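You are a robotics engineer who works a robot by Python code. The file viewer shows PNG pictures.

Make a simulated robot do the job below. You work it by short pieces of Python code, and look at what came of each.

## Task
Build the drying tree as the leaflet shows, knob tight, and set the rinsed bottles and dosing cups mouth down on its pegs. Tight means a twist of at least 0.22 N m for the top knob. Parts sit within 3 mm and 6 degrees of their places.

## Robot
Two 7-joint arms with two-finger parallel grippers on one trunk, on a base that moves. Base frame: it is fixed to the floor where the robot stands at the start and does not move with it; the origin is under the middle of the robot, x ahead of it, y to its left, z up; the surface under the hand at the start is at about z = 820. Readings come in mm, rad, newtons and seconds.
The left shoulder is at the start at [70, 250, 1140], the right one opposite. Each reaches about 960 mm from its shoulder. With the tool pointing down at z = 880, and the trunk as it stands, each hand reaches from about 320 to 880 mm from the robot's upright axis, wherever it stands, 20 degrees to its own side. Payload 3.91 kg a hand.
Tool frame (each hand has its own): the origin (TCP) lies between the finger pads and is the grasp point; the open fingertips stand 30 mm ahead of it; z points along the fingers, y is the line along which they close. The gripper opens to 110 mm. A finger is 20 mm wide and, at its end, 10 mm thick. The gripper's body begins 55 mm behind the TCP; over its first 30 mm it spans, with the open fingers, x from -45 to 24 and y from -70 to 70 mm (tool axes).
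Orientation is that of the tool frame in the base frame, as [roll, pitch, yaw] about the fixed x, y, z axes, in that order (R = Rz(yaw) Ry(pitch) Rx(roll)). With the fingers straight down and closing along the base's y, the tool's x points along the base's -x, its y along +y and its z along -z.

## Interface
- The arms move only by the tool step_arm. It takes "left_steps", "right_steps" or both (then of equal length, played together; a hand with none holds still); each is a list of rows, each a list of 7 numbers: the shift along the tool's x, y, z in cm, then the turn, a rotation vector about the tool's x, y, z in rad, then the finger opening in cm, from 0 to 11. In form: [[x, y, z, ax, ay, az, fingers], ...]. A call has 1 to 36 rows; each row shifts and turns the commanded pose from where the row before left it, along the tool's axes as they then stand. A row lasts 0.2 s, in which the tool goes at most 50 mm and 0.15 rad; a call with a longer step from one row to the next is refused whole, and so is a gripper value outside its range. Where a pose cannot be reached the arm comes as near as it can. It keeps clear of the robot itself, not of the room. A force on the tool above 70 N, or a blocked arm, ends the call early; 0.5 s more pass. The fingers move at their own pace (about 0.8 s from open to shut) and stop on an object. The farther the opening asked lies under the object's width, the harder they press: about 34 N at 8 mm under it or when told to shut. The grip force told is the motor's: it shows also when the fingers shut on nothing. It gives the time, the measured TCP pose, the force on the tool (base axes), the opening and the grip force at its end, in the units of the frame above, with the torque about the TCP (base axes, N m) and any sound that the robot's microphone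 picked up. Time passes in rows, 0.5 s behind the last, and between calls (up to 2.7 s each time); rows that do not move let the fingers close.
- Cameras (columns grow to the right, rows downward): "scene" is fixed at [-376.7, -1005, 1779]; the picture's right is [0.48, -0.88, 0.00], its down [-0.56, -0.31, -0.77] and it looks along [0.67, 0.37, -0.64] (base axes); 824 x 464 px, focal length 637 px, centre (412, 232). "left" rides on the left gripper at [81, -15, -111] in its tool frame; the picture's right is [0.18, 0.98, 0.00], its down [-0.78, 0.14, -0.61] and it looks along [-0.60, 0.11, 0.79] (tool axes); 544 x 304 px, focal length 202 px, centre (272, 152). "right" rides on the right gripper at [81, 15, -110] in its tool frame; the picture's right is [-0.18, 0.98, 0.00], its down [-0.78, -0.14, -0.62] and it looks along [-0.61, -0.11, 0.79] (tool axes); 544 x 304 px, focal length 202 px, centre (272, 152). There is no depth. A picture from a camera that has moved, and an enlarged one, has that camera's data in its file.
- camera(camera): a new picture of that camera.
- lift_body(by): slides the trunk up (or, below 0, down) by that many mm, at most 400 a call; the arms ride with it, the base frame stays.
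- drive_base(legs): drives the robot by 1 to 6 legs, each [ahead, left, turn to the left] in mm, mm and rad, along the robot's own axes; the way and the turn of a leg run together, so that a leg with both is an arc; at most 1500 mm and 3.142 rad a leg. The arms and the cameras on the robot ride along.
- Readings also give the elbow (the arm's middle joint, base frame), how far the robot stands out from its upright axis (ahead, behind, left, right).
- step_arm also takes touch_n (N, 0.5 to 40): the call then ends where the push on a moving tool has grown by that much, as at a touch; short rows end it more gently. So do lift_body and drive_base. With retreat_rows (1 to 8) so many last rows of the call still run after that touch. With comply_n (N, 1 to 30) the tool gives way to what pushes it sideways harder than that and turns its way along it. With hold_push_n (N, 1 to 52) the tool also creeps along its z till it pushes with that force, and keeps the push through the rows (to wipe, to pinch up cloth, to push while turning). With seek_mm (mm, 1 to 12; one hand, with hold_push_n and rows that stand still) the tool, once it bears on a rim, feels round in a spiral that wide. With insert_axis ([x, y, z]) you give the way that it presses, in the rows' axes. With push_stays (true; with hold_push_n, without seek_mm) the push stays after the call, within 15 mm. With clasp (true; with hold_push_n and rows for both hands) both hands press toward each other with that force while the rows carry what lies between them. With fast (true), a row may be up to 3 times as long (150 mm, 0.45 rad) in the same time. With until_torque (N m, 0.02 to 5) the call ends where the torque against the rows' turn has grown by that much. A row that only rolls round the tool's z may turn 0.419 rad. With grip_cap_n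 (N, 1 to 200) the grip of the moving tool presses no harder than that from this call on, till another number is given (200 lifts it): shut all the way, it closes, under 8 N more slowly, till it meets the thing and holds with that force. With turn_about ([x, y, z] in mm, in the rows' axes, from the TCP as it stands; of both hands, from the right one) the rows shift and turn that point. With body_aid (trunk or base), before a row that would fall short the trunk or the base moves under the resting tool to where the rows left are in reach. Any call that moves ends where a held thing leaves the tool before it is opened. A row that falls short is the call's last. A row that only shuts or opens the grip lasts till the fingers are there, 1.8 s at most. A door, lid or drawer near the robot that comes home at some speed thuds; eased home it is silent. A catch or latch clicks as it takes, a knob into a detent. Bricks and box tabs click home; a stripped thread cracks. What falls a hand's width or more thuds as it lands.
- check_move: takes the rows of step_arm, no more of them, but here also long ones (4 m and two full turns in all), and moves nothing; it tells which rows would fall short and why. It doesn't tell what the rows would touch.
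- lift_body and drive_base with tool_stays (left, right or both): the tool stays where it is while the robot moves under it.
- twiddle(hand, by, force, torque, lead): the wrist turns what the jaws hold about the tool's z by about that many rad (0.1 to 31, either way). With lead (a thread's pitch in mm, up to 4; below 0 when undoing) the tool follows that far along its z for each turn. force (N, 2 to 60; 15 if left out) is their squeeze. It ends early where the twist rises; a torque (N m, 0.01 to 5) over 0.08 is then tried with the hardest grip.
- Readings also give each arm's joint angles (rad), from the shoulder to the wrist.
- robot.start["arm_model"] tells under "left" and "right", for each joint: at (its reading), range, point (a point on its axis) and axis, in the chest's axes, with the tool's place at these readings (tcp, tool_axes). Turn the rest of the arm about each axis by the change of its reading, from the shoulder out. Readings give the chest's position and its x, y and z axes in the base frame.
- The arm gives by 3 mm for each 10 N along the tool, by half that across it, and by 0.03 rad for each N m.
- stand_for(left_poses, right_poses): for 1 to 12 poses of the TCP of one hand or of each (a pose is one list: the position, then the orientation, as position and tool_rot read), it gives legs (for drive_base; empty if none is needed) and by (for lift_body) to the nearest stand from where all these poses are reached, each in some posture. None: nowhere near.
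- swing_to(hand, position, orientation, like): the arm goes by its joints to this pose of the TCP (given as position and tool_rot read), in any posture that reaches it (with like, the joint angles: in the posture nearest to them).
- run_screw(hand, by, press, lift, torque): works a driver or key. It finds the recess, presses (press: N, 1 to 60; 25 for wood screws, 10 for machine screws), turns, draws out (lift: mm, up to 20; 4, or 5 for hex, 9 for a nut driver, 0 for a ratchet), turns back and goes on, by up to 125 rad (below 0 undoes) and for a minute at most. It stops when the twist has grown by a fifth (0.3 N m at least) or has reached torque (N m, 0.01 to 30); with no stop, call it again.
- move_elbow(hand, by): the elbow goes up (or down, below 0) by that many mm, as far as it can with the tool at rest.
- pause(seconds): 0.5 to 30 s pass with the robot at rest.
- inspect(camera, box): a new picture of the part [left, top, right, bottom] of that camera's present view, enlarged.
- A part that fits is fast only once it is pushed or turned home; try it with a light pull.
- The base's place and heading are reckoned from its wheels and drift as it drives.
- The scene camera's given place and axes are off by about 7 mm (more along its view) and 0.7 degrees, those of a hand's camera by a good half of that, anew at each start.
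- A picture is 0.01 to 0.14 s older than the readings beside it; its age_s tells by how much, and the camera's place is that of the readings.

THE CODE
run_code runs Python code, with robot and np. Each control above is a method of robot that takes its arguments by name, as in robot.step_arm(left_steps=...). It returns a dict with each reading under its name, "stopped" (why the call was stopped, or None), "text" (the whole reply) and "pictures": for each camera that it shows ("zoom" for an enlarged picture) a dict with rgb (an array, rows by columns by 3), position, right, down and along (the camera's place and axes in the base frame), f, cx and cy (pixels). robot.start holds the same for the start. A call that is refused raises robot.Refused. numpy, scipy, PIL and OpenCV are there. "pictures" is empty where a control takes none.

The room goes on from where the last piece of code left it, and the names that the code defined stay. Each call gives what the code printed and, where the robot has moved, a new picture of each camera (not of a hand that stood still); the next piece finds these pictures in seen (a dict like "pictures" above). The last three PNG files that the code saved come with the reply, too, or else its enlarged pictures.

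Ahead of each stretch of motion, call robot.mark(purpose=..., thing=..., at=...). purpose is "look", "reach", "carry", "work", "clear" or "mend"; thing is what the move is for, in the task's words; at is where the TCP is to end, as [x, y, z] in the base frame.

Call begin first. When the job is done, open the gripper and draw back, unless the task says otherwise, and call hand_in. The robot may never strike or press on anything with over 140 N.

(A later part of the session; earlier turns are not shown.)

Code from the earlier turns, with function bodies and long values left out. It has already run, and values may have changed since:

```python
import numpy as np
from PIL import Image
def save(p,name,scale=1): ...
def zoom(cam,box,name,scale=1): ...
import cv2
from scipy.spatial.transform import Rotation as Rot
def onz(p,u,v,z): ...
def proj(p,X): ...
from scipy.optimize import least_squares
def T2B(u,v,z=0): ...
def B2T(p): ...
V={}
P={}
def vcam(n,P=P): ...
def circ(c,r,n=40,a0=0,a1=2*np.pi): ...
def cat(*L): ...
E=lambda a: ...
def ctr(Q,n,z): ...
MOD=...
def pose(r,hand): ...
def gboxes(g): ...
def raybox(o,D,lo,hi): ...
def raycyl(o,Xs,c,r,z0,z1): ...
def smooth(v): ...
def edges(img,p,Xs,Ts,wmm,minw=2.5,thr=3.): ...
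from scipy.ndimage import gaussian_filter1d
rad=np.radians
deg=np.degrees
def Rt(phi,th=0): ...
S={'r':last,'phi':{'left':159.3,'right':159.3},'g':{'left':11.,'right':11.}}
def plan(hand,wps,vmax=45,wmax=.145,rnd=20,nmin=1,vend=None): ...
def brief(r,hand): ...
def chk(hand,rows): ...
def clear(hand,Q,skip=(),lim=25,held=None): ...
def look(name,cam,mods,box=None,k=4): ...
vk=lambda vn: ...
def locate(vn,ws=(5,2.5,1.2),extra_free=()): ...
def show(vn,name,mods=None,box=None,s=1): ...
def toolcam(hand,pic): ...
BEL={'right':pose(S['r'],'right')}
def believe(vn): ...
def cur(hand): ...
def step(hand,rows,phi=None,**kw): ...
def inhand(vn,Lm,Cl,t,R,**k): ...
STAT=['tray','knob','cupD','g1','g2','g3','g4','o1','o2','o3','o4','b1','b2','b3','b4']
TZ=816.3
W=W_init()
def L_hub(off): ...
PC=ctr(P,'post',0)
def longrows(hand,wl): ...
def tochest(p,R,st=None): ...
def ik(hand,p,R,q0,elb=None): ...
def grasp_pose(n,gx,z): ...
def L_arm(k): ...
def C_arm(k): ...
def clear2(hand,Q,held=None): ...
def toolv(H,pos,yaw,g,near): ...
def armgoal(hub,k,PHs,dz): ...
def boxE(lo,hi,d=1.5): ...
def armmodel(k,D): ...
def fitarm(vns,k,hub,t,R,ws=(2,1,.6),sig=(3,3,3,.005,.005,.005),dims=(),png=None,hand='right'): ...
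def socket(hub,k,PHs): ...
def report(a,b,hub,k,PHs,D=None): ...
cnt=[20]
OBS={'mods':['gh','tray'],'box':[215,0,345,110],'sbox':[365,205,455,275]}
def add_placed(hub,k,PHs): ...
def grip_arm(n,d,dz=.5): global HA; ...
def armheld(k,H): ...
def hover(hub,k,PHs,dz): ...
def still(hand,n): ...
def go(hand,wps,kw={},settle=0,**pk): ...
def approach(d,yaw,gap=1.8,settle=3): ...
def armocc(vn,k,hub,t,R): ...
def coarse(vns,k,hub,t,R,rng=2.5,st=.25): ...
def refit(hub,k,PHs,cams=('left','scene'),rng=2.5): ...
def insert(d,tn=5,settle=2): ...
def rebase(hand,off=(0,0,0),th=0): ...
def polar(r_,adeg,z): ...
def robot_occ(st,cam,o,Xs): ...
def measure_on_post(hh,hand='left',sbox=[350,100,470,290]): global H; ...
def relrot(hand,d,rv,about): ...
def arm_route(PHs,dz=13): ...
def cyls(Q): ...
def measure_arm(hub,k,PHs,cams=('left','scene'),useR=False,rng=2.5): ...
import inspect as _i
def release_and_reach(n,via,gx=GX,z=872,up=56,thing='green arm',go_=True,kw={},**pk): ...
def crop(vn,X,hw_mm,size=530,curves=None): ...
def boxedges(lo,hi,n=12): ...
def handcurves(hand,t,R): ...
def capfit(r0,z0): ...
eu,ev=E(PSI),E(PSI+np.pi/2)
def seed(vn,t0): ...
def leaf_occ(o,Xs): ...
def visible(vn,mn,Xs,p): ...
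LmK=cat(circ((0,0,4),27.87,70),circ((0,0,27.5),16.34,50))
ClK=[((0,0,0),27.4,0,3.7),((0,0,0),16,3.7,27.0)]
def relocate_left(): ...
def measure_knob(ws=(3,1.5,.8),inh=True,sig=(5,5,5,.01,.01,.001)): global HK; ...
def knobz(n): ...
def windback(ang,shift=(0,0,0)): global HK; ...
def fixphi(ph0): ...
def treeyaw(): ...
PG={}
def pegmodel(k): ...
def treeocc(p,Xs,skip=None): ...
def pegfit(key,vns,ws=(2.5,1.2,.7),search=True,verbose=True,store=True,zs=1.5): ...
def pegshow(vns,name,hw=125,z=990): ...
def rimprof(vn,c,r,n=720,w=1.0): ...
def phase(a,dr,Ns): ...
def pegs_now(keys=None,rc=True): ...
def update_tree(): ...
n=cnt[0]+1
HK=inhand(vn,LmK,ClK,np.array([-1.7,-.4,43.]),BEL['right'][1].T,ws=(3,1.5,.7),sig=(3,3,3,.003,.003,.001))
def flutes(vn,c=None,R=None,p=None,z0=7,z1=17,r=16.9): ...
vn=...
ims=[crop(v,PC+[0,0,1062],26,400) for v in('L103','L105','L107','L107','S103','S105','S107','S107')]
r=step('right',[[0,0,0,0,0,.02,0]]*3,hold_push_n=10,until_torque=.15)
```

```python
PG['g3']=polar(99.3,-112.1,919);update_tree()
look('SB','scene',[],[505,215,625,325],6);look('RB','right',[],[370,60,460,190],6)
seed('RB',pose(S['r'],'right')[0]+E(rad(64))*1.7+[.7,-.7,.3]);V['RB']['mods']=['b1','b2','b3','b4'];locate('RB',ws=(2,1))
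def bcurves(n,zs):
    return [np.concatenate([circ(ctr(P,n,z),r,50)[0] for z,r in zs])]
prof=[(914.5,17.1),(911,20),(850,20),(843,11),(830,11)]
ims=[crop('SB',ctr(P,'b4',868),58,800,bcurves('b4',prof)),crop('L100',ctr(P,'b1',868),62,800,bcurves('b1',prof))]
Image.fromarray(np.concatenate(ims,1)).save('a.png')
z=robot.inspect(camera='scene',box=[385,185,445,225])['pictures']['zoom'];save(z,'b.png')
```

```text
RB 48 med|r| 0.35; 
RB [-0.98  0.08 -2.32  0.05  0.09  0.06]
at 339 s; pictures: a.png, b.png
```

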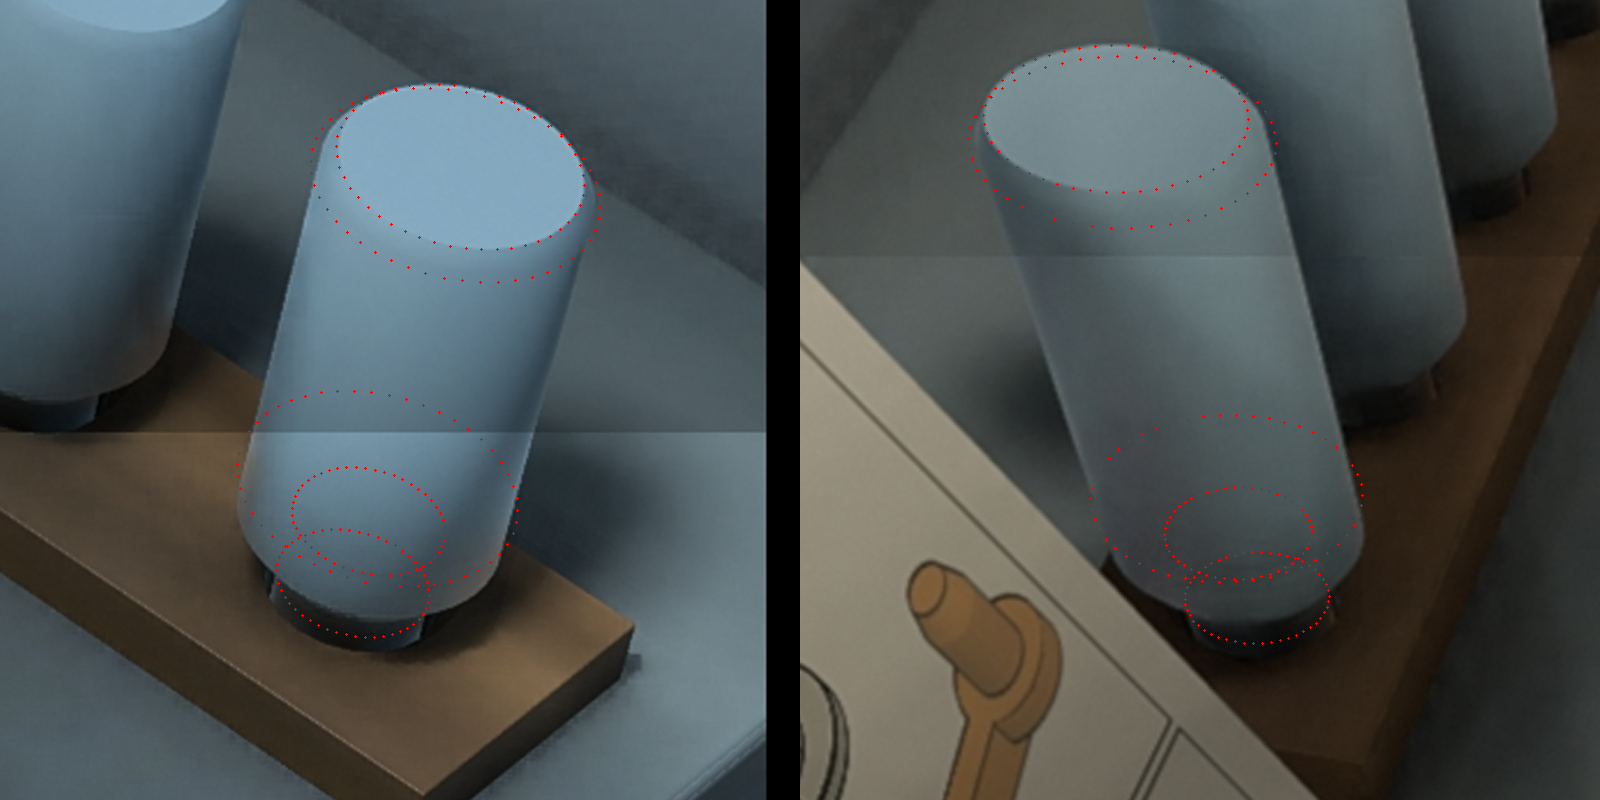

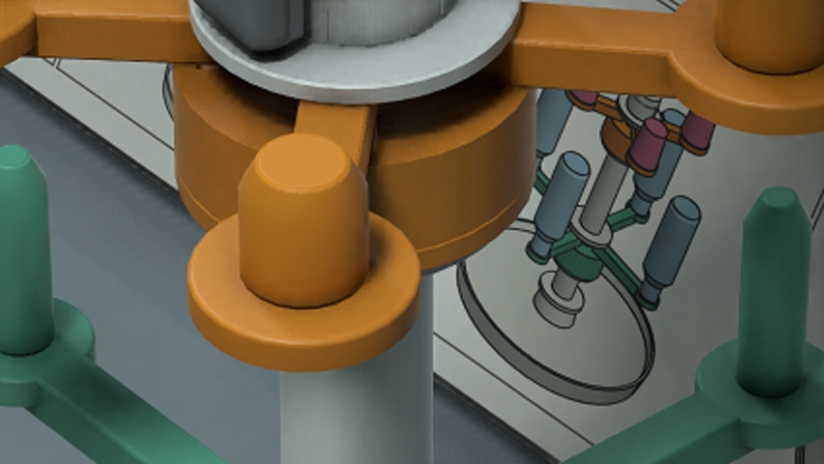

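```python
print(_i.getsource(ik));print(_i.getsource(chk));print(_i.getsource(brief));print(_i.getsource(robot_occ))
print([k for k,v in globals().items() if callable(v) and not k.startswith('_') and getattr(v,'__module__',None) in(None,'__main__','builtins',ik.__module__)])
print(S['r']['left_joint angles'],S['r']['left_elbow'],cur('left'),S['g'])
ps=vcam('SB');full=robot.camera(camera='scene')['pictures']['scene'];V['SF']=dict(cam='scene',pic=full,old=False,st=S['r'],mods=[],cyls=None);pf=vcam('SF')
print('table back corner',B2T(onz(pf,647,297,TZ)))
z=zoom('scene',[600,260,700,340],'a.png',1)
```

```text
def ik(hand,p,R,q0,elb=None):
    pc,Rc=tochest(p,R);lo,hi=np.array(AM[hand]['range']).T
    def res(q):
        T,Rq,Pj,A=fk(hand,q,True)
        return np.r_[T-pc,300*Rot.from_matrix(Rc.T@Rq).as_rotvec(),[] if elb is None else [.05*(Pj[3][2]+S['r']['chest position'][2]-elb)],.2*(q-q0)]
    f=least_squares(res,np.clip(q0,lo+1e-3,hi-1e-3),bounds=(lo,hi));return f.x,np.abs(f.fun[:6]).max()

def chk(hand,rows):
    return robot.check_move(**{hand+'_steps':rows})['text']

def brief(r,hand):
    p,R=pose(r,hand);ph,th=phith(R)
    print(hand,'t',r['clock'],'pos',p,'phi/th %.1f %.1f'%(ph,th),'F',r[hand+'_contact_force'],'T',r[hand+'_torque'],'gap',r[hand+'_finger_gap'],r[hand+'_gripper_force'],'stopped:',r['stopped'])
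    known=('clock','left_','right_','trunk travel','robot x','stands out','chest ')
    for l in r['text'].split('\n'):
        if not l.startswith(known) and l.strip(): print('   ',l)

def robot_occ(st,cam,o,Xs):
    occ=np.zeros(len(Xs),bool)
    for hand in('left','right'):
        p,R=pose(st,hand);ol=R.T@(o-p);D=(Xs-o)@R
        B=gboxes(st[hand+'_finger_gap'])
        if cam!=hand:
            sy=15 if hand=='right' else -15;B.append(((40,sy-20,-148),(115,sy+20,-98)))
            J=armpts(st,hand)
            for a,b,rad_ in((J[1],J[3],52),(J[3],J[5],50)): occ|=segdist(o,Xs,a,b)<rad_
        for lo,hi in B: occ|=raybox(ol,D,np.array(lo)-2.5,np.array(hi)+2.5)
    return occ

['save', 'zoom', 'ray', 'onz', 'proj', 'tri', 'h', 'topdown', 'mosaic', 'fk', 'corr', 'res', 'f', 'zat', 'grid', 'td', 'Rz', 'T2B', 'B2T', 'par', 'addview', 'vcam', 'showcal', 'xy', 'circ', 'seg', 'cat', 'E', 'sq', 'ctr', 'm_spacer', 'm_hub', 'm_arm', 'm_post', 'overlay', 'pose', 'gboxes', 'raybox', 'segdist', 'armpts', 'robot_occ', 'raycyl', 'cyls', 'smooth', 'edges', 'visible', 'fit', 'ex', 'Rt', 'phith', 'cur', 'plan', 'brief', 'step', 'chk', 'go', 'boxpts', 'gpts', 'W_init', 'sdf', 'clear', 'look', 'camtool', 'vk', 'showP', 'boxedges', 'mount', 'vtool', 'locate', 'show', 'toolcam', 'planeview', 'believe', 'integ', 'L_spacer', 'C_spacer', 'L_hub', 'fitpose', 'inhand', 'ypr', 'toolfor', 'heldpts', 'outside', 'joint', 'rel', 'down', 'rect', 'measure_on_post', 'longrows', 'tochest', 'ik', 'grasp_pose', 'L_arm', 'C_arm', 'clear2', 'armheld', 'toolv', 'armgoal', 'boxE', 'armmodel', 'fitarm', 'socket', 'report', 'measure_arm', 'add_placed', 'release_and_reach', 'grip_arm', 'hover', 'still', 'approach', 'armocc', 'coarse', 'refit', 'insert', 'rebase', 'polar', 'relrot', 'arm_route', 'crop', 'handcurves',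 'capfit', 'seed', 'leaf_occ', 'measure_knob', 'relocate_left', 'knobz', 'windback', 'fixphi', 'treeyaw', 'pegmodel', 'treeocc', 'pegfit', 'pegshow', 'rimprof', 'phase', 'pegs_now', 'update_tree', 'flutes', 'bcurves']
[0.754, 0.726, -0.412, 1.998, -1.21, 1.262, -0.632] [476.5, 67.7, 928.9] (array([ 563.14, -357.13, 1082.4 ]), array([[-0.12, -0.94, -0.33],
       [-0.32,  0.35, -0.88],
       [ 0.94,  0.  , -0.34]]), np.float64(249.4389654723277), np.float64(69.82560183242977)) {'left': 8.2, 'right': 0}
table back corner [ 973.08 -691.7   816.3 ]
at 339 s; pictures: a.png
```

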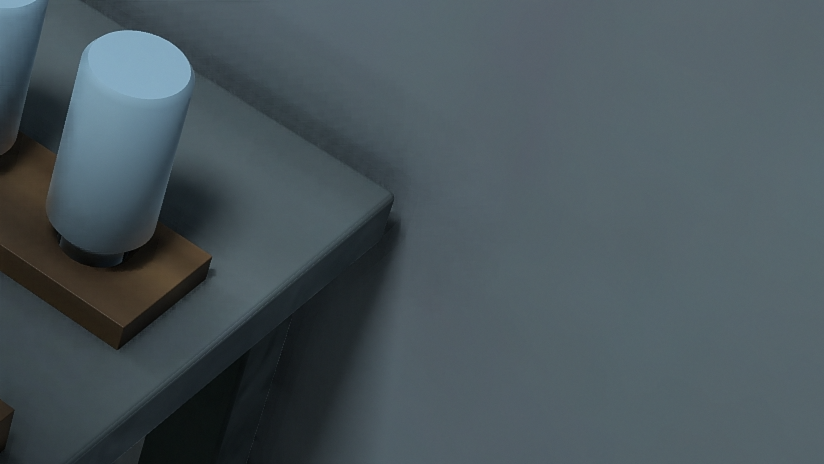

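```python
src=_i.getsource(clear).replace('-358-T[:,1]','-360-T[:,1]').replace('1000-T[:,0]','972-T[:,0]');exec(src);clear.g=11
W['brack']=[(T2B(870,v,0),32,TZ,828.5) for v in np.arange(-440,-660,-15)]
for n_ in('b1','b2','b3','b4'): W[n_]=[(ctr(P,n_,0),19.3,828,914.5)]
for ph in(70,80,90,100,110,120):
    print(ph,end=' ');clear('right',[[*ctr(P,'b1',917),ph,0,5.6]],skip=('b1',),lim=45)
BEL['right']=(np.array([*PC[:2],1090.3]),Rt(64,0)) if False else (np.array([*PC[:2],1090.3]),pose(S['r'],'right')[1]);S['phi']['right']=64
p,R,ph,th=cur('right');gb=ctr(P,'b1',917)
wps=[(p+[0,0,34],ph,0,5.2),(polar(130,-52,1122),82,0,5.6),(gb+[0,0,95]-10*eu-6*ev,95,0,5.6),(gb+[0,0,45],95,0,5.6),(gb,95,0,5.6)]
S['g']['right']=4.8;rows=plan('right',wps,rnd=12,vmax=42);S['g']['right']=0;print(len(rows),chk('right',rows));clear('right',plan.Q,lim=30);clear2('right',plan.Q)
```

```text
70 clearance {('fing', 'b2'): (37.6, 0.0), ('wrist', 'leaflet'): (44.2, 0.0), ('cam', 'leaflet'): (-4.0, 0.0)}
80 clearance {('fing', 'cupD'): (43.2, 0.0), ('fing', 'b2'): (32.4, 0.0), ('body', 'wall'): (42.2, 0.0), ('wrist', 'leaflet'): (43.8, 0.0), ('cam', 'leaflet'): (5.3, 0.0)}
90 clearance {('fing', 'cupD'): (40.1, 0.0), ('fing', 'b2'): (27.2, 0.0), ('body', 'wall'): (40.7, 0.0), ('wrist', 'leaflet'): (42.6, 0.0), ('cam', 'leaflet'): (19.7, 0.0)}
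100 clearance {('fing', 'cupD'): (38.1, 0.0), ('fing', 'b2'): (22.2, 0.0), ('body', 'leaflet'): (44.7, 0.0), ('body', 'wall'): (41.1, 0.0), ('wrist', 'leaflet'): (42.8, 0.0), ('cam', 'leaflet'): (34.1, 0.0)}
110 clearance {('fing', 'cupD'): (37.1, 0.0), ('fing', 'b2'): (16.1, 0.0), ('body', 'leaflet'): (39.2, 0.0), ('body', 'wall'): (43.4, 0.0), ('wrist', 'leaflet'): (43.2, 0.0), ('cam', 'leaflet'): (43.6, 0.0)}
120 clearance {('fing', 'cupD'): (37.0, 0.0), ('fing', 'b2'): (8.7, 0.0), ('body', 'leaflet'): (35.3, 0.0), ('wrist', 'leaflet'): (43.7, 0.0)}
12 every row is in reach
clearance {('fing', 'post'): (20.1, 0.0), ('fing', 'ohub'): (15.4, 0.0), ('fing', 'knobT'): (7.1, 0.0), ('fing', 'Po0'): (13.3, 0.0), ('fing', 'Po1'): (12.0, 0.0), ('fing', 'Po2'): (13.1, 0.0), ('fing', 'Po3'): (12.3, 0.0), ('fing', 'b1'): (8.4, 10.5), ('fing', 'b2'): (24.7, 10.5), ('cam', 'leaflet'): (27.6, 11.9)}
to other hand 120.1
at 339 s; pictures: scene
```

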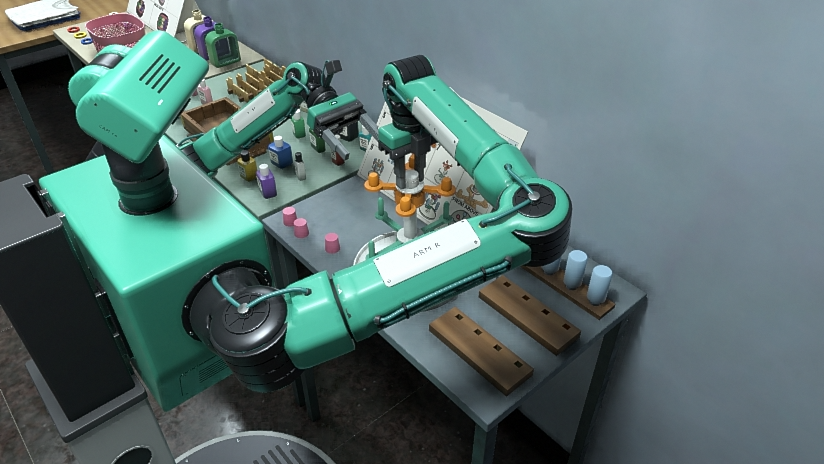

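```python
wps=[(p+[0,0,44],ph,0,5.2),(polar(130,-52,1128),82,0,6.0),(gb+[0,0,100]-10*eu-6*ev,95,0,6.0),(gb+[0,0,48],95,0,6.0),(gb+[0,0,1],95,0,6.0)]
robot.mark(purpose='clear',thing='knob',at=list(p+[0,0,44]));step('right',[[0,0,0,0,0,0,4.8]])
robot.mark(purpose='reach',thing='bottle',at=list(gb));r=go('right',wps,rnd=12,vmax=42)
def revlm(o,prof,rims):
    """outline of an upright body of revolution seen from o (in its own frame): rims and side lines"""
    L=[circ((0,0,z),r_,n_) for z,r_,n_ in rims];d=np.hypot(o[0],o[1]);a0=np.arctan2(o[1],o[0])
    for (z0,r0),(z1,r1) in prof:
        n_=max(4,int(abs(z1-z0)/2));s=(np.arange(n_)+.5)/n_;z=z0+(z1-z0)*s;r_=r0+(r1-r0)*s;k=(r1-r0)/(z1-z0)
        c=(r0+k*(o[2]-z0))/max(d,1e-6)
        if abs(c)>.97: continue
        for sg in(1,-1):
            a=a0+sg*np.arccos(c);e=E(a);T=e*k+[0,0,1];L.append((r_[:,None]*e+z[:,None]*np.array([0,0,1.]),np.tile(T/np.linalg.norm(T),(n_,1))))
    return cat(*L)
def revfit(obs,M,t,R,ws=(2.5,1.2,.7),sig=(4,4,4,.02,.02),png=None,hw=60,verbose=True):
    t0,R0=t.copy(),R.copy();x=np.zeros(5);T=lambda x:(t0+R0@x[:3],R0@Rot.from_rotvec([x[3],x[4],0]).as_matrix())
    for w in ws:
        t,R=T(x);data=[]
        for vn,p,occ in obs:
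            ol=R.T@(p['position']-t);Xl,Tl=revlm(ol,M['prof'],M['rims']);Xs=Xl@R.T+t;vis=~occ(Xs)
            for r_,z0,z1 in M['cyl']: vis&=~raycyl(ol,Xl,np.zeros(3),r_,z0,z1)
            e,n_,ok=edges(smooth(V[vn]),p,Xs,Tl@R.T,w);ok&=vis;data.append((p,Xl,ok,e[ok],n_[ok]))
        def res(x,split=False):
            t,R=T(x);r=[((proj(p,Xl[ok]@R.T+t)-e)*n_).sum(1) for p,Xl,ok,e,n_ in data]
            if split: return r
            r=np.concatenate(r);return np.r_[np.sign(r)*np.sqrt(np.log1p(r*r))*.7,x/np.array(sig)]
        x=least_squares(res,x,x_scale='jac').x
    t,R=T(x)
    if verbose: print('revfit',np.round(x*[1,1,1,57.3,57.3],2),[(len(r),round(float(np.median(np.abs(r))),2)) for r in res(x,True) if len(r)])
    if png:
        ims=[]
        for (vn,p,occ),(p_,Xl,ok,e,n_) in zip(obs,data):
            ims.append(cropp(p,t+R@[0,0,M['mid']],hw,1600//max(2,len(obs)),[Xl[ok]@R.T+t,Xl[~ok]@R.T+t]+([revfit.extra] if revfit.extra is not None else [])))
        Image.fromarray(np.concatenate(ims,1)).save(png)
    return t,R
revfit.extra=None
def cropp(p,X,hw_mm,size,curves):
    V['_']=None;global vcam
    keep=vcam;vcam=lambda vn:p
    try: return crop('_',X,hw_mm,size,curves)
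    finally: vcam=keep;V.pop('_')
def handobs(vn):
    hand=V[vn]['cam'];p=toolcam(hand,V[vn]['pic']);g=V[vn]['st'][hand+'_finger_gap']
    def occ(Xs):
        o=np.zeros(len(Xs),bool)
        for lo,hi in gboxes(g): o|=raybox(p['position'],Xs-p['position'],np.array(lo)-1.5,np.array(hi)+1.5)
        return o
    return (vn,p,occ)
MB=dict(prof=[((-6,19.2),(-68,19.2))],rims=[(0,17.14,50)],cyl=[(18.7,-70,-4)],mid=-35)
RD=np.diag([1.,-1,-1])
n=cnt[0]+1;cnt[0]=n;vn='R%d'%n;look(vn,'right',STAT,[120,0,500,200],5)
t,R=BEL['right'];HB=revfit([handobs(vn)],MB,np.array([-1.7,-.4,3.5]),RD,ws=(6,3,1.5,.7),sig=(6,6,6,.01,.01),png='a.png');print('bottle top in tool',HB[0],'axis',HB[1][:,2])
```

```text
right t 340.0 pos [ 504.2 -515.4 1089.9] phi/th 64.3 0.3 F [0.3, -0.4, -1.0] T [-0.05, 0.0, 0.0] gap 47.6 0.0 stopped: None
    right joints allow a turn about the tool's z of: [3.665, -2.793]
    believed [ 504.18 -515.62 1090.3 ] minus reading [-0.02 -0.22  0.4 ]
right t 343.0 pos [ 658.8 -729.4  917.6] phi/th 95.3 -0.1 F [-0.6, 0.5, -0.7] T [0.01, 0.02, -0.02] gap 60.0 0.1 stopped: None
    right joints allow a turn about the tool's z of: [4.363, -1.571]
    believed [ 657.68 -728.69  918.  ] minus reading [-1.12  0.71  0.4 ]
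revfit [-0.96  0.33 -2.56  0.19 -0.06] [(105, 0.07)]
bottle top in tool [-2.66 -0.73  6.06] axis [-0.  0. -1.]
at 343 s; pictures: scene, right, a.png
```

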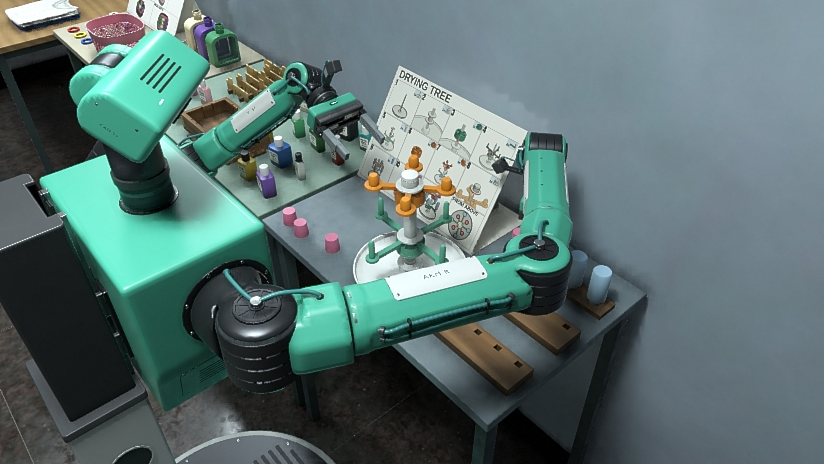

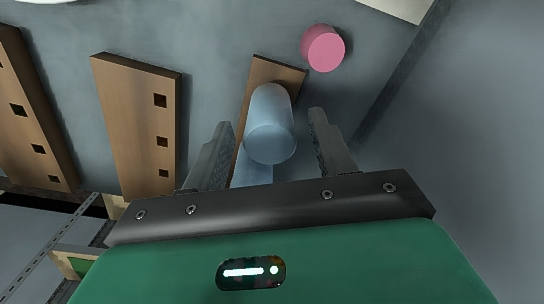

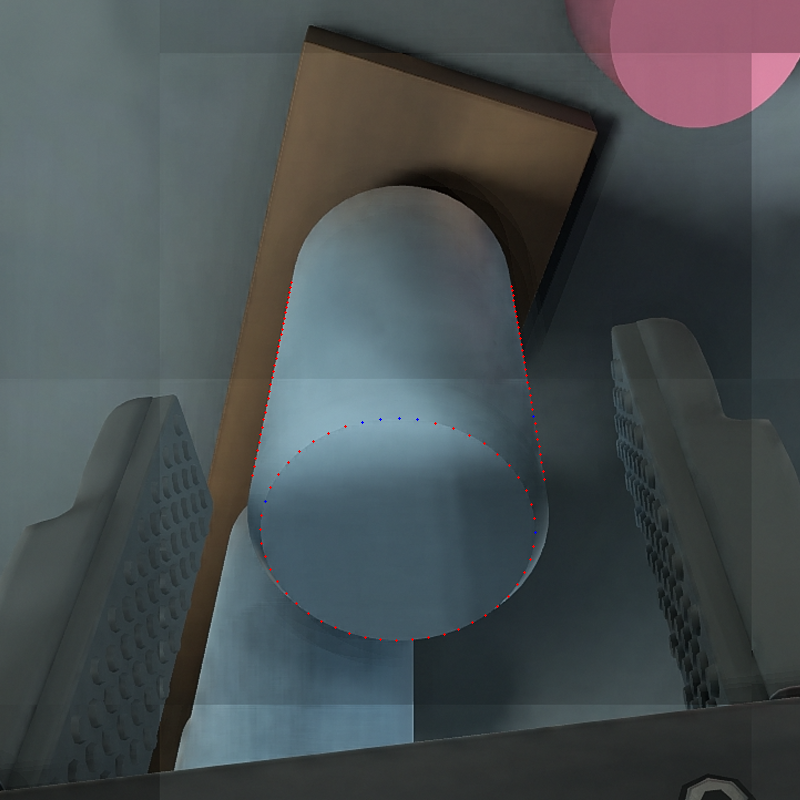

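```python
seed(vn,pose(S['r'],'right')[0]+E(rad(95))*1.7+[0,0,.5]);V[vn]['mods']=['tray','cupD'];locate(vn,ws=(2.5,1.2,.7));believe(vn)
def wobs(vn,occ=None):
    p=vcam(vn);return (vn,p,lambda Xs:robot_occ(V[vn]['st'],V[vn]['cam'],p['position'],Xs)|leaf_occ(p['position'],Xs)|(occ(p,Xs) if occ else False))
for rb,rt in((19.2,17.14),(19.0,17.0),(18.9,16.85),(19,16.8)):
    M=dict(prof=[((-6,rb),(-68,rb))],rims=[(0,rt,50)],cyl=[(rb-.5,-70,-4)],mid=-35)
    t_,R_=revfit([wobs(v) for v in(vn,'L100','R100','R69')],M,ctr(P,'b1',914.5),np.eye(3),ws=(1.5,.8),sig=(3,3,3,.01,.01));print(rb,rt,t_,deg(R_[:2,2]))
    print('   hand only',revfit([handobs(vn)],M,HB[0],RD,ws=(1.5,.7),sig=(6,6,6,.003,.003),verbose=False)[0],' expected',BEL['right'][1].T@(t_-BEL['right'][0]))
```

```text
R109 30 med|r| 0.09; 
R109 [-2.21 -1.47 -2.12  0.06 -0.04 -0.04]
tool seen at [ 657.77 -726.79  919.93] [95.49 -0.11] minus reading [-1.03  2.61  2.33]
revfit [-0.13 -0.28  0.03  0.22 -0.15] [(105, 0.52), (106, 0.54), (106, 0.64)]
19.2 17.14 [ 657.55 -728.97  914.53] [-0.15 -0.22]
   hand only [-2.66 -0.74  6.06]  expected [-2.13 -0.46  5.4 ]
revfit [-0.18  0.11  0.53  0.19 -0.1 ] [(104, 0.53), (106, 0.57), (104, 0.56)]
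19.0 17.0 [ 657.5  -728.58  915.03] [-0.1  -0.19]
   hand only [-1.89 -0.59  4.99]  expected [-1.74 -0.47  4.91]
revfit [-0.19  0.44  0.9   0.05 -0.09] [(104, 0.19), (104, 0.7), (104, 0.39)]
18.9 16.85 [ 657.49 -728.25  915.4 ] [-0.09 -0.05]
   hand only [-1.34 -0.48  4.22]  expected [-1.41 -0.45  4.53]
revfit [-0.17  0.41  0.82 -0.21 -0.1 ] [(104, 0.56), (105, 0.67), (105, 0.39)]
19 16.8 [ 657.51 -728.28  915.32] [-0.1   0.21]
   hand only [-1.49 -0.51  4.44]  expected [-1.44 -0.43  4.61]
at 343 s; pictures: none, as the robot has not moved
```

```python
MB=dict(prof=[((-6,19.0),(-68,19.0))],rims=[(0,17.0,50)],cyl=[(18.5,-70,-4)],mid=-35);P['b.z']=915.0;P['r.bt']=17.0
BL=96.
def drop(n_):
    if n_ in STAT: STAT.remove(n_)
    MOD.pop(n_,None);W.pop(n_,None)
    for v in V.values(): v['mods']=[m for m in v['mods'] if m in MOD]
    OBS['mods']=[m for m in OBS['mods'] if m in MOD]
def handfit(M,H,hand='right',ws=(2.5,1.2,.7),sig=(3,3,3,.004,.004),png=None,hw=60,box=[120,0,500,200],k=5):
    cnt[0]+=1;vn='%s%d'%(hand[0].upper(),cnt[0]);look(vn,hand,STAT,box,k);H=revfit([handobs(vn)],M,*H,ws=ws,sig=sig,png=png,hw=hw);print('top in tool',H[0],'axis',deg(H[1][:2,2]));return H,vn
step('right',[[0,-.01,.2,0,0,0,4.6],[0,0,0,0,0,0,3.35]]);drop('b1')
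HB,vn=handfit(MB,(np.array([-1.8,-.45,3.]),RD))
def heldB(H): return np.concatenate([circ((0,0,z),r_,24)[0] for z,r_ in[(0,17),(-4,19),(-20,19),(-38,19),(-55,19),(-72,19),(-80,12),(-BL,11)]])@H[1].T+H[0]
def tool_over(key,H,ph,dz,L=BL,th=0):
    """TCP that puts the mouth dz over the peg's tip"""
    R=Rt(ph,th);tip=PG[key]+[0,0,P['h.%sp'%key[0]]];return tip+[0,0,dz]-R@(H[0]+H[1]@np.array([0,0,-L]))
p,R,ph,th=cur('right');hv=tool_over('g0',HB,68,14)
wps=[(p+[0,0,40],ph,0,3.35),(p+[0,0,135]-14*eu,ph-3,0,3.35),(hv+[0,0,16]+14*E(rad(-50)),70,0,3.35),(hv,68,0,3.35)]
rows=plan('right',wps,rnd=14,vmax=40);print(hv,len(rows),chk('right',rows));clear('right',plan.Q,held=heldB(HB),lim=35);clear2('right',plan.Q,held=heldB(HB))
```

```text
right t 343.8 pos [ 658.3 -727.8  916.7] phi/th 95.3 -0.2 F [-0.3, 0.2, 1.7] T [-0.09, -0.02, 0.0] gap 37.2 13.4 stopped: None
    right joints allow a turn about the tool's z of: [4.189, -1.571]
    believed [ 657.69 -726.81  917.93] minus reading [-0.61  0.99  1.23]
revfit [ 0.09 -0.06  0.77  0.17 -0.16] [(68, 0.11)]
top in tool [-1.71 -0.39  2.23] axis [-0.16  0.17]
[ 596.54 -551.73 1073.39] 10 every row is in reach
clearance {('fing', 'b2'): (26.3, 0.3), ('cam', 'leaflet'): (28.6, 0.0), ('held', 'cupD'): (29.8, 0.0), ('held', 'b2'): (21.7, 0.3), ('held', 'brack'): (-3.4, 0.0), ('held', 'table'): (3.4, 0.0), ('held', 'leaflet'): (33.4, 5.8), ('fing', 'Po3'): (29.1, 8.8), ('held', 'Pg0'): (15.4, 9.9), ('fing', 'Po0'): (26.7, 9.9), ('held', 'Po3'): (33.9, 9.9), ('held', 'Po0'): (33.5, 9.9)}
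to other hand 114.4
at 344 s; pictures: scene, right, 2048_zoom.png, 2049_zoom.png, 2050_zoom.png
```

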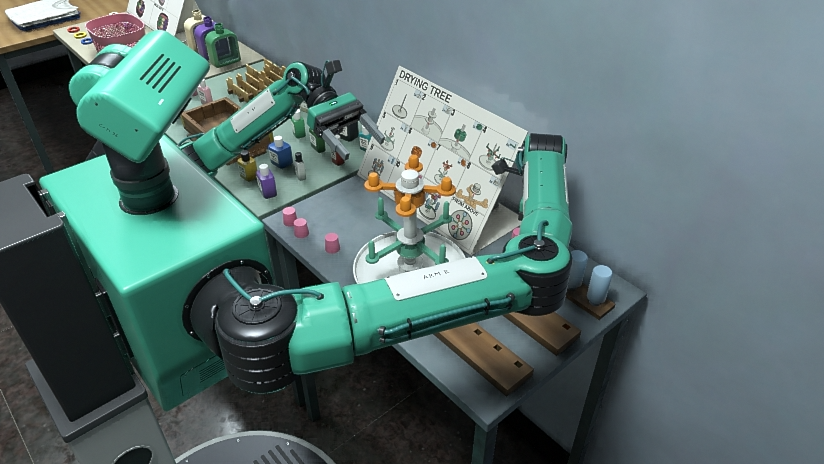

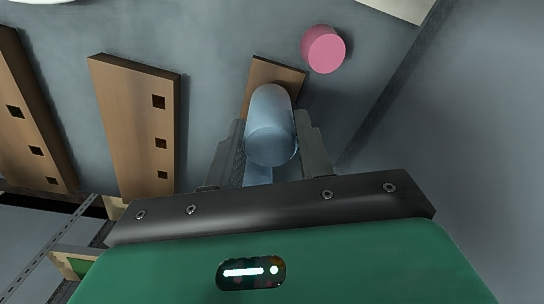

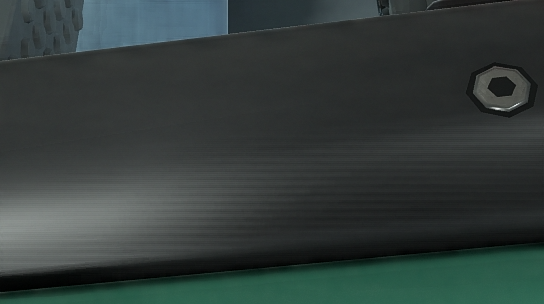

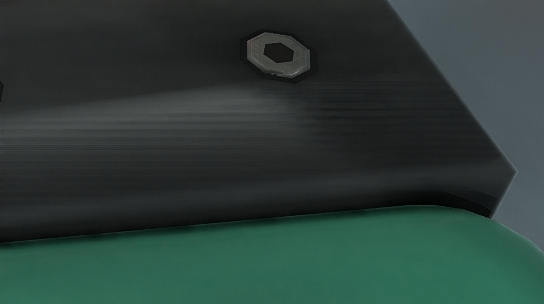

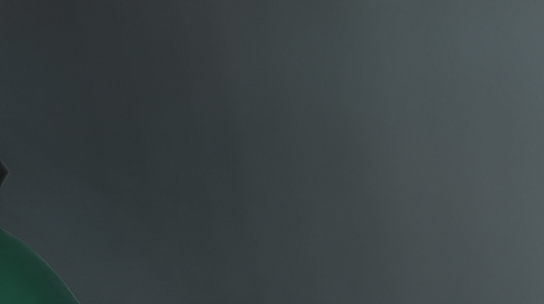

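```python
robot.mark(purpose='carry',thing='bottle',at=list(hv-[0,0,56]))
r=go('right',wps,rnd=14,vmax=36,settle=2)
def views(key,hw=45,rc=True,lc=True,zc=None):
    """pictures of one peg from all cameras, each placed in the world model"""
    cnt[0]+=1;n=cnt[0];vns=[];c=PG[key]+[0,0,60 if key[0]=='g' else 25]
    def bx(cam,ref,m):
        p=vcam(ref);uv=proj(p,c+np.array([[i*hw,j*hw,k*m] for i in(-1,1) for j in(-1,1) for k in(-1,1)]));return uv
    if lc:
        look('L%d'%n,'left',['tray']+[b for b in('b2','b3','b4') if b in MOD],[100,0,440,220],5)
        for k,k0 in zip(vk('L%d'%n),vk(views.lref)): P[k]=P[k0]
        V['L%d'%n]['cyls']=occl();locate('L%d'%n,ws=(2,1.2,.8));vns.append('L%d'%n)
    look('S%d'%n,'scene',[],[345,135,480,290],6);vns.append('S%d'%n)
    return n,vns
def occl(): return [('',c_,r_+.5,z0,z1-1) for n_,o in W.items() if n_ not in('tray','brack') and n_ not in MOD for c_,r_,z0,z1 in o]
views.lref='L108'
n,vns=views('g0');HB,vn=handfit(MB,HB)
pr,Rr=pose(S['r'],'right');t=pr+Rr@(HB[0]+[1.7,.4,0])+[.7,-.7,.5]
ims=[crop(v,t-[0,0,75],75,800) for v in vns];Image.fromarray(np.concatenate(ims,1)).save('a.png');print(t)
```

```text
right t 346.8 pos [ 598.1 -551.8 1070.3] phi/th 68.0 0.0 F [-0.2, -0.5, 0.0] T [-0.02, 0.0, 0.01] gap 37.2 13.3 stopped: None
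    right joints allow a turn about the tool's z of: [3.491, -2.443]
    believed [ 596.54 -551.73 1073.39] minus reading [-1.56  0.07  3.09]
L111 48 med|r| 0.32; 
L111 [-0.07 -0.53  0.68 -0.15  0.05 -0.17]
revfit [-0.03  0.03 -0.06 -0.01  0.  ] [(71, 0.09)]
top in tool [-1.73 -0.42  2.29] axis [-0.16  0.16]
[ 598.77 -552.52 1068.51]
at 347 s; pictures: scene, right, a.png
```

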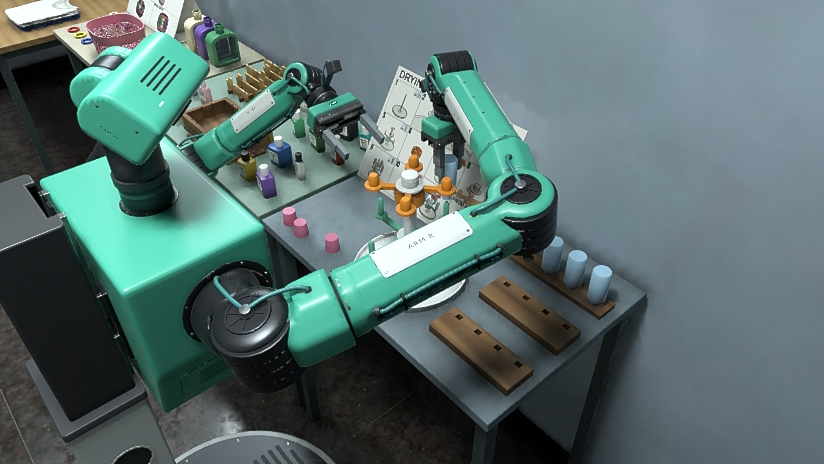

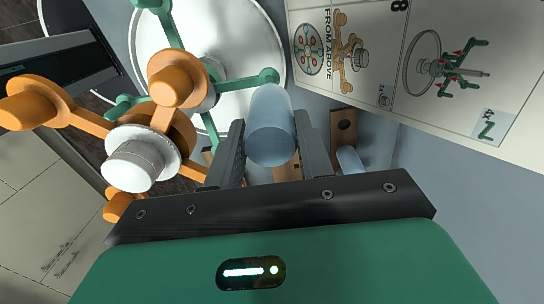

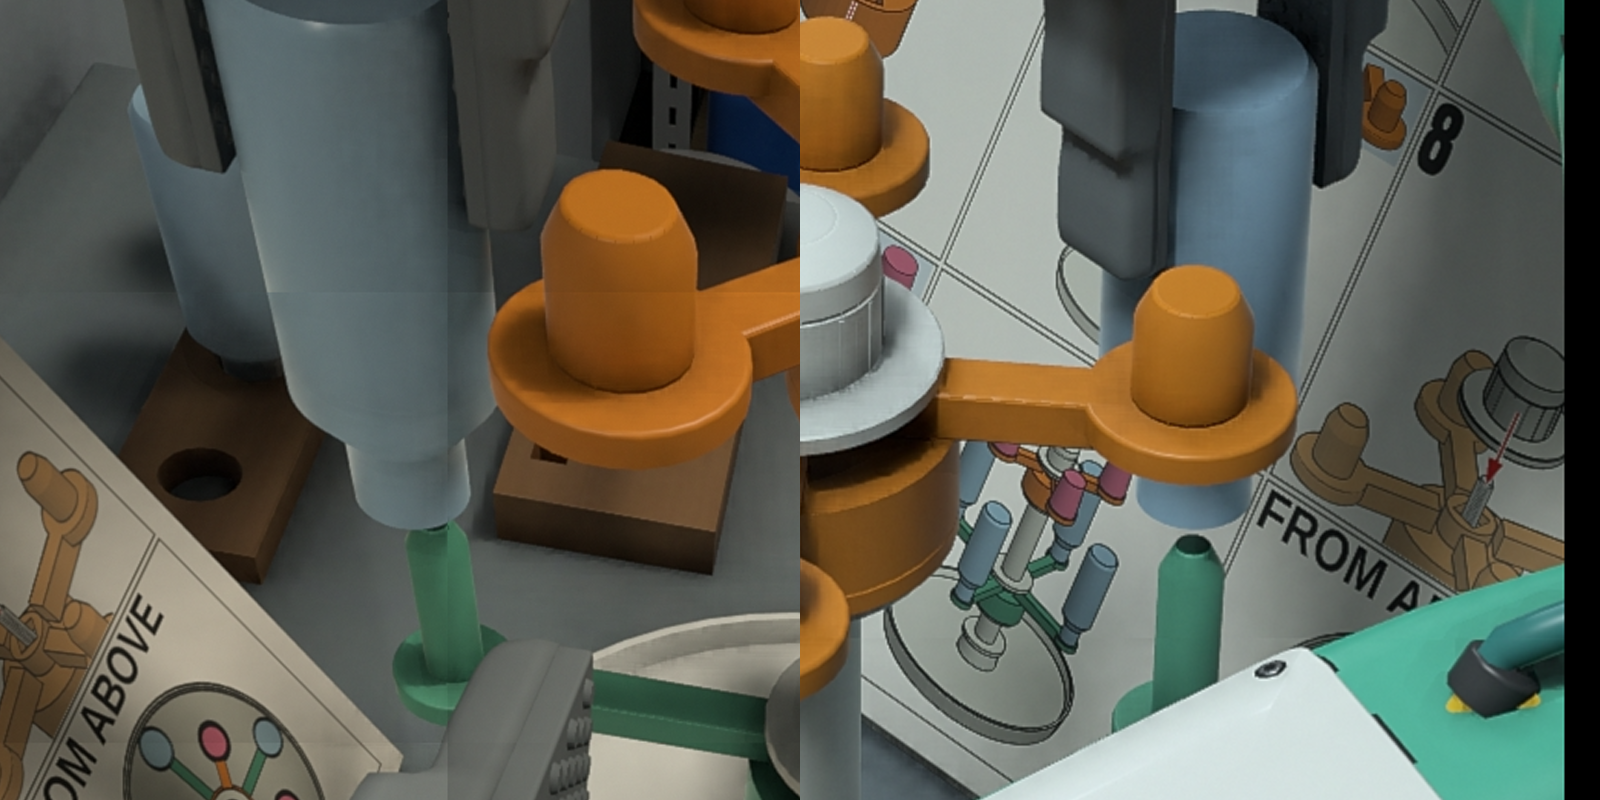

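```python
for key in PG: MOD['p'+key]=(lambda P,key=key:(pegmodel(key[0])[0][0]+PG[key],pegmodel(key[0])[0][1]))
TREE=['p'+k for k in PG if k!='g3']
def occl(extra=()): return [('',c_,r_+.4,z0,z1-1.2) for n_,o in W.items() if n_ not in('tray','brack') for c_,r_,z0,z1 in o if not(n_[0]=='P' and z1-z0>20)]+[('',PG[k]*[1,1,0],6.9 if k[0]=='g' else 10.4,PG[k][2],PG[k][2]+(32 if k[0]=='g' else 14)) for k in PG]+list(extra)
def place_view(vn,extra=(),ws=(2.5,1.2,.7)):
    V[vn]['mods']=['tray']+TREE+[b for b in('b2','b3','b4','cupA','cupB','cupC','cupD') if b in MOD];V[vn]['cyls']=occl(extra);locate(vn,ws=ws)
hb=[('',t*[1,1,0],21,t[2]-76,t[2]+2),('',t*[1,1,0],13,t[2]-98,t[2])]
for k,k0 in zip(vk('L111'),vk('L108')): P[k]=P[k0]
place_view('L111',hb)
seed(vn,pr+Rr@np.array([1.7,.4,0])+[.7,-.7,.5]);place_view(vn,hb);believe(vn)
t,R=BEL['right'];tb=t+R@HB[0];Rb=R@HB[1];print('hand camera: top',tb,'mouth - peg tip',tb+Rb@[0,0,-96]-PG['g0']-[0,0,42.1])
def tocc(p,Xs):
    m=np.zeros(len(Xs),bool)
    for _,c_,r_,z0,z1 in occl(): m|=raycyl(p['position'],Xs,c_,r_+.6,z0-.5,z1+2.5)
    for k in PG: m|=raycyl(p['position'],Xs,PG[k]*[1,1,0],7.5 if k[0]=='g' else 11,PG[k][2],PG[k][2]+P['h.%sp'%k[0]])
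    return m
for L_ in(94,96,98):
  for rn in(10,10.5,11):
    M=dict(prof=[((-6,19.0),(-68,19.0)),((-84,rn),(-L_+1,rn))],rims=[(0,17.0,50),(-L_,rn,40)],cyl=[(18.5,-70,-4),(rn-.4,-L_+.1,-70)],mid=-70)
    print(L_,rn,end=' ');t_,R_=revfit([wobs(v,tocc) for v in('L111','S111')],M,tb,Rb,ws=(2,1,.6),sig=(2,2,.3,.004,.004))
```

```text
L111 373 med|r| 0.57; 
L111 [ 0.29  3.05  0.39 -0.01 -0.04 -0.08]
R112 155 med|r| 1.00; 
R112 [-0.32 -0.85 -2.13 -0.08 -0.15  0.33]
tool seen at [ 600.1  -551.01 1071.23] [67.65  0.05] minus reading [2.   0.79 0.93]
hand camera: top [ 599.07 -552.46 1068.94] mouth - peg tip [ 3.83  0.68 11.81]
94 10 revfit [ 0.69 -0.19 -1.11  0.18 -0.05] [(68, 0.22), (52, 1.12)]
94 10.5 revfit [ 0.67 -0.08 -1.14 -0.04 -0.1 ] [(68, 0.47), (54, 1.24)]
94 11 revfit [ 0.68 -0.19 -1.14  0.18 -0.1 ] [(69, 0.23), (55, 1.01)]
96 10 revfit [ 0.68 -0.21 -1.14  0.22 -0.1 ] [(70, 0.2), (56, 1.19)]
96 10.5 revfit [ 0.67 -0.1  -1.15  0.03 -0.14] [(71, 0.39), (59, 1.16)]
96 11 revfit [ 0.61 -0.2  -1.2   0.19 -0.1 ] [(73, 0.22), (71, 1.26)]
98 10 revfit [ 0.65 -0.19 -1.19  0.22 -0.24] [(85, 0.27), (71, 0.69)]
98 10.5 revfit [ 0.7  -0.05 -1.15 -0.08 -0.22] [(87, 0.47), (76, 0.75)]
98 11 revfit [ 0.77 -0.18 -1.    0.15  0.01] [(86, 0.2), (75, 1.17)]
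at 347 s; pictures: none, as the robot has not moved
```

```python
_to0=treeocc
def treeocc(p,Xs,skip=None):
    m=_to0(p,Xs,skip)
    for _,c_,r_,z0,z1 in treeocc.extra: m|=raycyl(p['position'],Xs,c_,r_,z0,z1)
    return m
treeocc.extra=hb
for it in range(2):
    for key in('o0','o1','o2','o3','g0','g1','g2'): pegfit(key,['L111','S111',vn],ws=(1.5,.8),verbose=it==1,zs=.5)
    place_view('L111',hb,ws=(1.2,.7));place_view(vn,hb,ws=(1.2,.7))
believe(vn);t,R=BEL['right'];tb=t+R@HB[0];Rb=R@HB[1];show(vn,'b.png')
for L_ in(97,98,99,100):
    rn=10.3;M=dict(prof=[((-6,19.0),(-68,19.0)),((-84,rn),(-L_+1,rn))],rims=[(0,17.0,50),(-L_,rn,40)],cyl=[(18.5,-70,-4),(rn-.4,-L_+.1,-70)],mid=-70)
    print(L_,rn,end=' ');revfit.extra=MOD['pg0'](P)[0];t_,R_=revfit([wobs(v,tocc) for v in('L111','S111')],M,tb,Rb,ws=(2,1,.6),sig=(2,2,1,.004,.004),png='a.png' if L_==98 else None,hw=80);print('    mouth - tip',t_+R_@[0,0,-L_]-PG['g0']-[0,0,42.1])
```

```text
L111 381 med|r| 0.60; 
L111 [ 0.35  2.62  0.38 -0.06 -0.09 -0.07]
R112 167 med|r| 0.47; 
R112 [-0.35 -1.03 -1.99 -0.09 -0.15  0.3 ]
o0 [ 569.3 -488.6 1048.1] r 70.5 dir 22.51 tilt [1.  0.6]
o1 [ 477.3 -449.6 1048.2] r 71.3 dir 112.19 tilt [-0.5  0.5]
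o2 [ 438.3 -542.  1047.8] r 71.0 dir -158.21 tilt [-0.8 -0.2]
o3 [ 530.4 -581.5 1047.9] r 70.9 dir -68.31 tilt [ 0.1 -0.6]
g0 [ 596.3 -552.3  918.9] r 99.2 dir -21.68 tilt [ 1.1 -0.8]
g1 [ 541.3 -423.6  919. ] r 99.2 dir 68.03 tilt [0.  0.3]
g2 [ 412.  -478.6  919.1] r 99.4 dir 158.10 tilt [-0.4  0. ]
L111 383 med|r| 0.64; 
L111 [ 0.33  2.27  0.38 -0.11 -0.11 -0.06]
R112 168 med|r| 0.40; 
R112 [-0.39 -0.89 -1.91 -0.05 -0.13  0.27]
tool seen at [ 600.06 -551.03 1071.  ] [67.71  0.09] minus reading [1.96 0.77 0.7 ]
97 10.3 revfit [ 0.47 -0.45 -0.87  0.39 -0.25] [(80, 0.45), (72, 0.9)]
    mouth - tip [2.98 1.09 9.86]
98 10.3 revfit [ 0.46 -0.25 -0.84  0.01 -0.36] [(86, 0.26), (73, 0.64)]
    mouth - tip [3.47 1.08 8.88]
99 10.3 revfit [ 0.53 -0.24 -0.71 -0.12 -0.07] [(86, 0.44), (75, 1.03)]
    mouth - tip [3.51 0.62 8.01]
100 10.3 revfit [ 0.47 -0.25 -0.78 -0.09 -0.11] [(79, 0.35), (68, 0.91)]
    mouth - tip [3.47 0.65 6.94]
at 347 s; pictures: b.png, a.png
```

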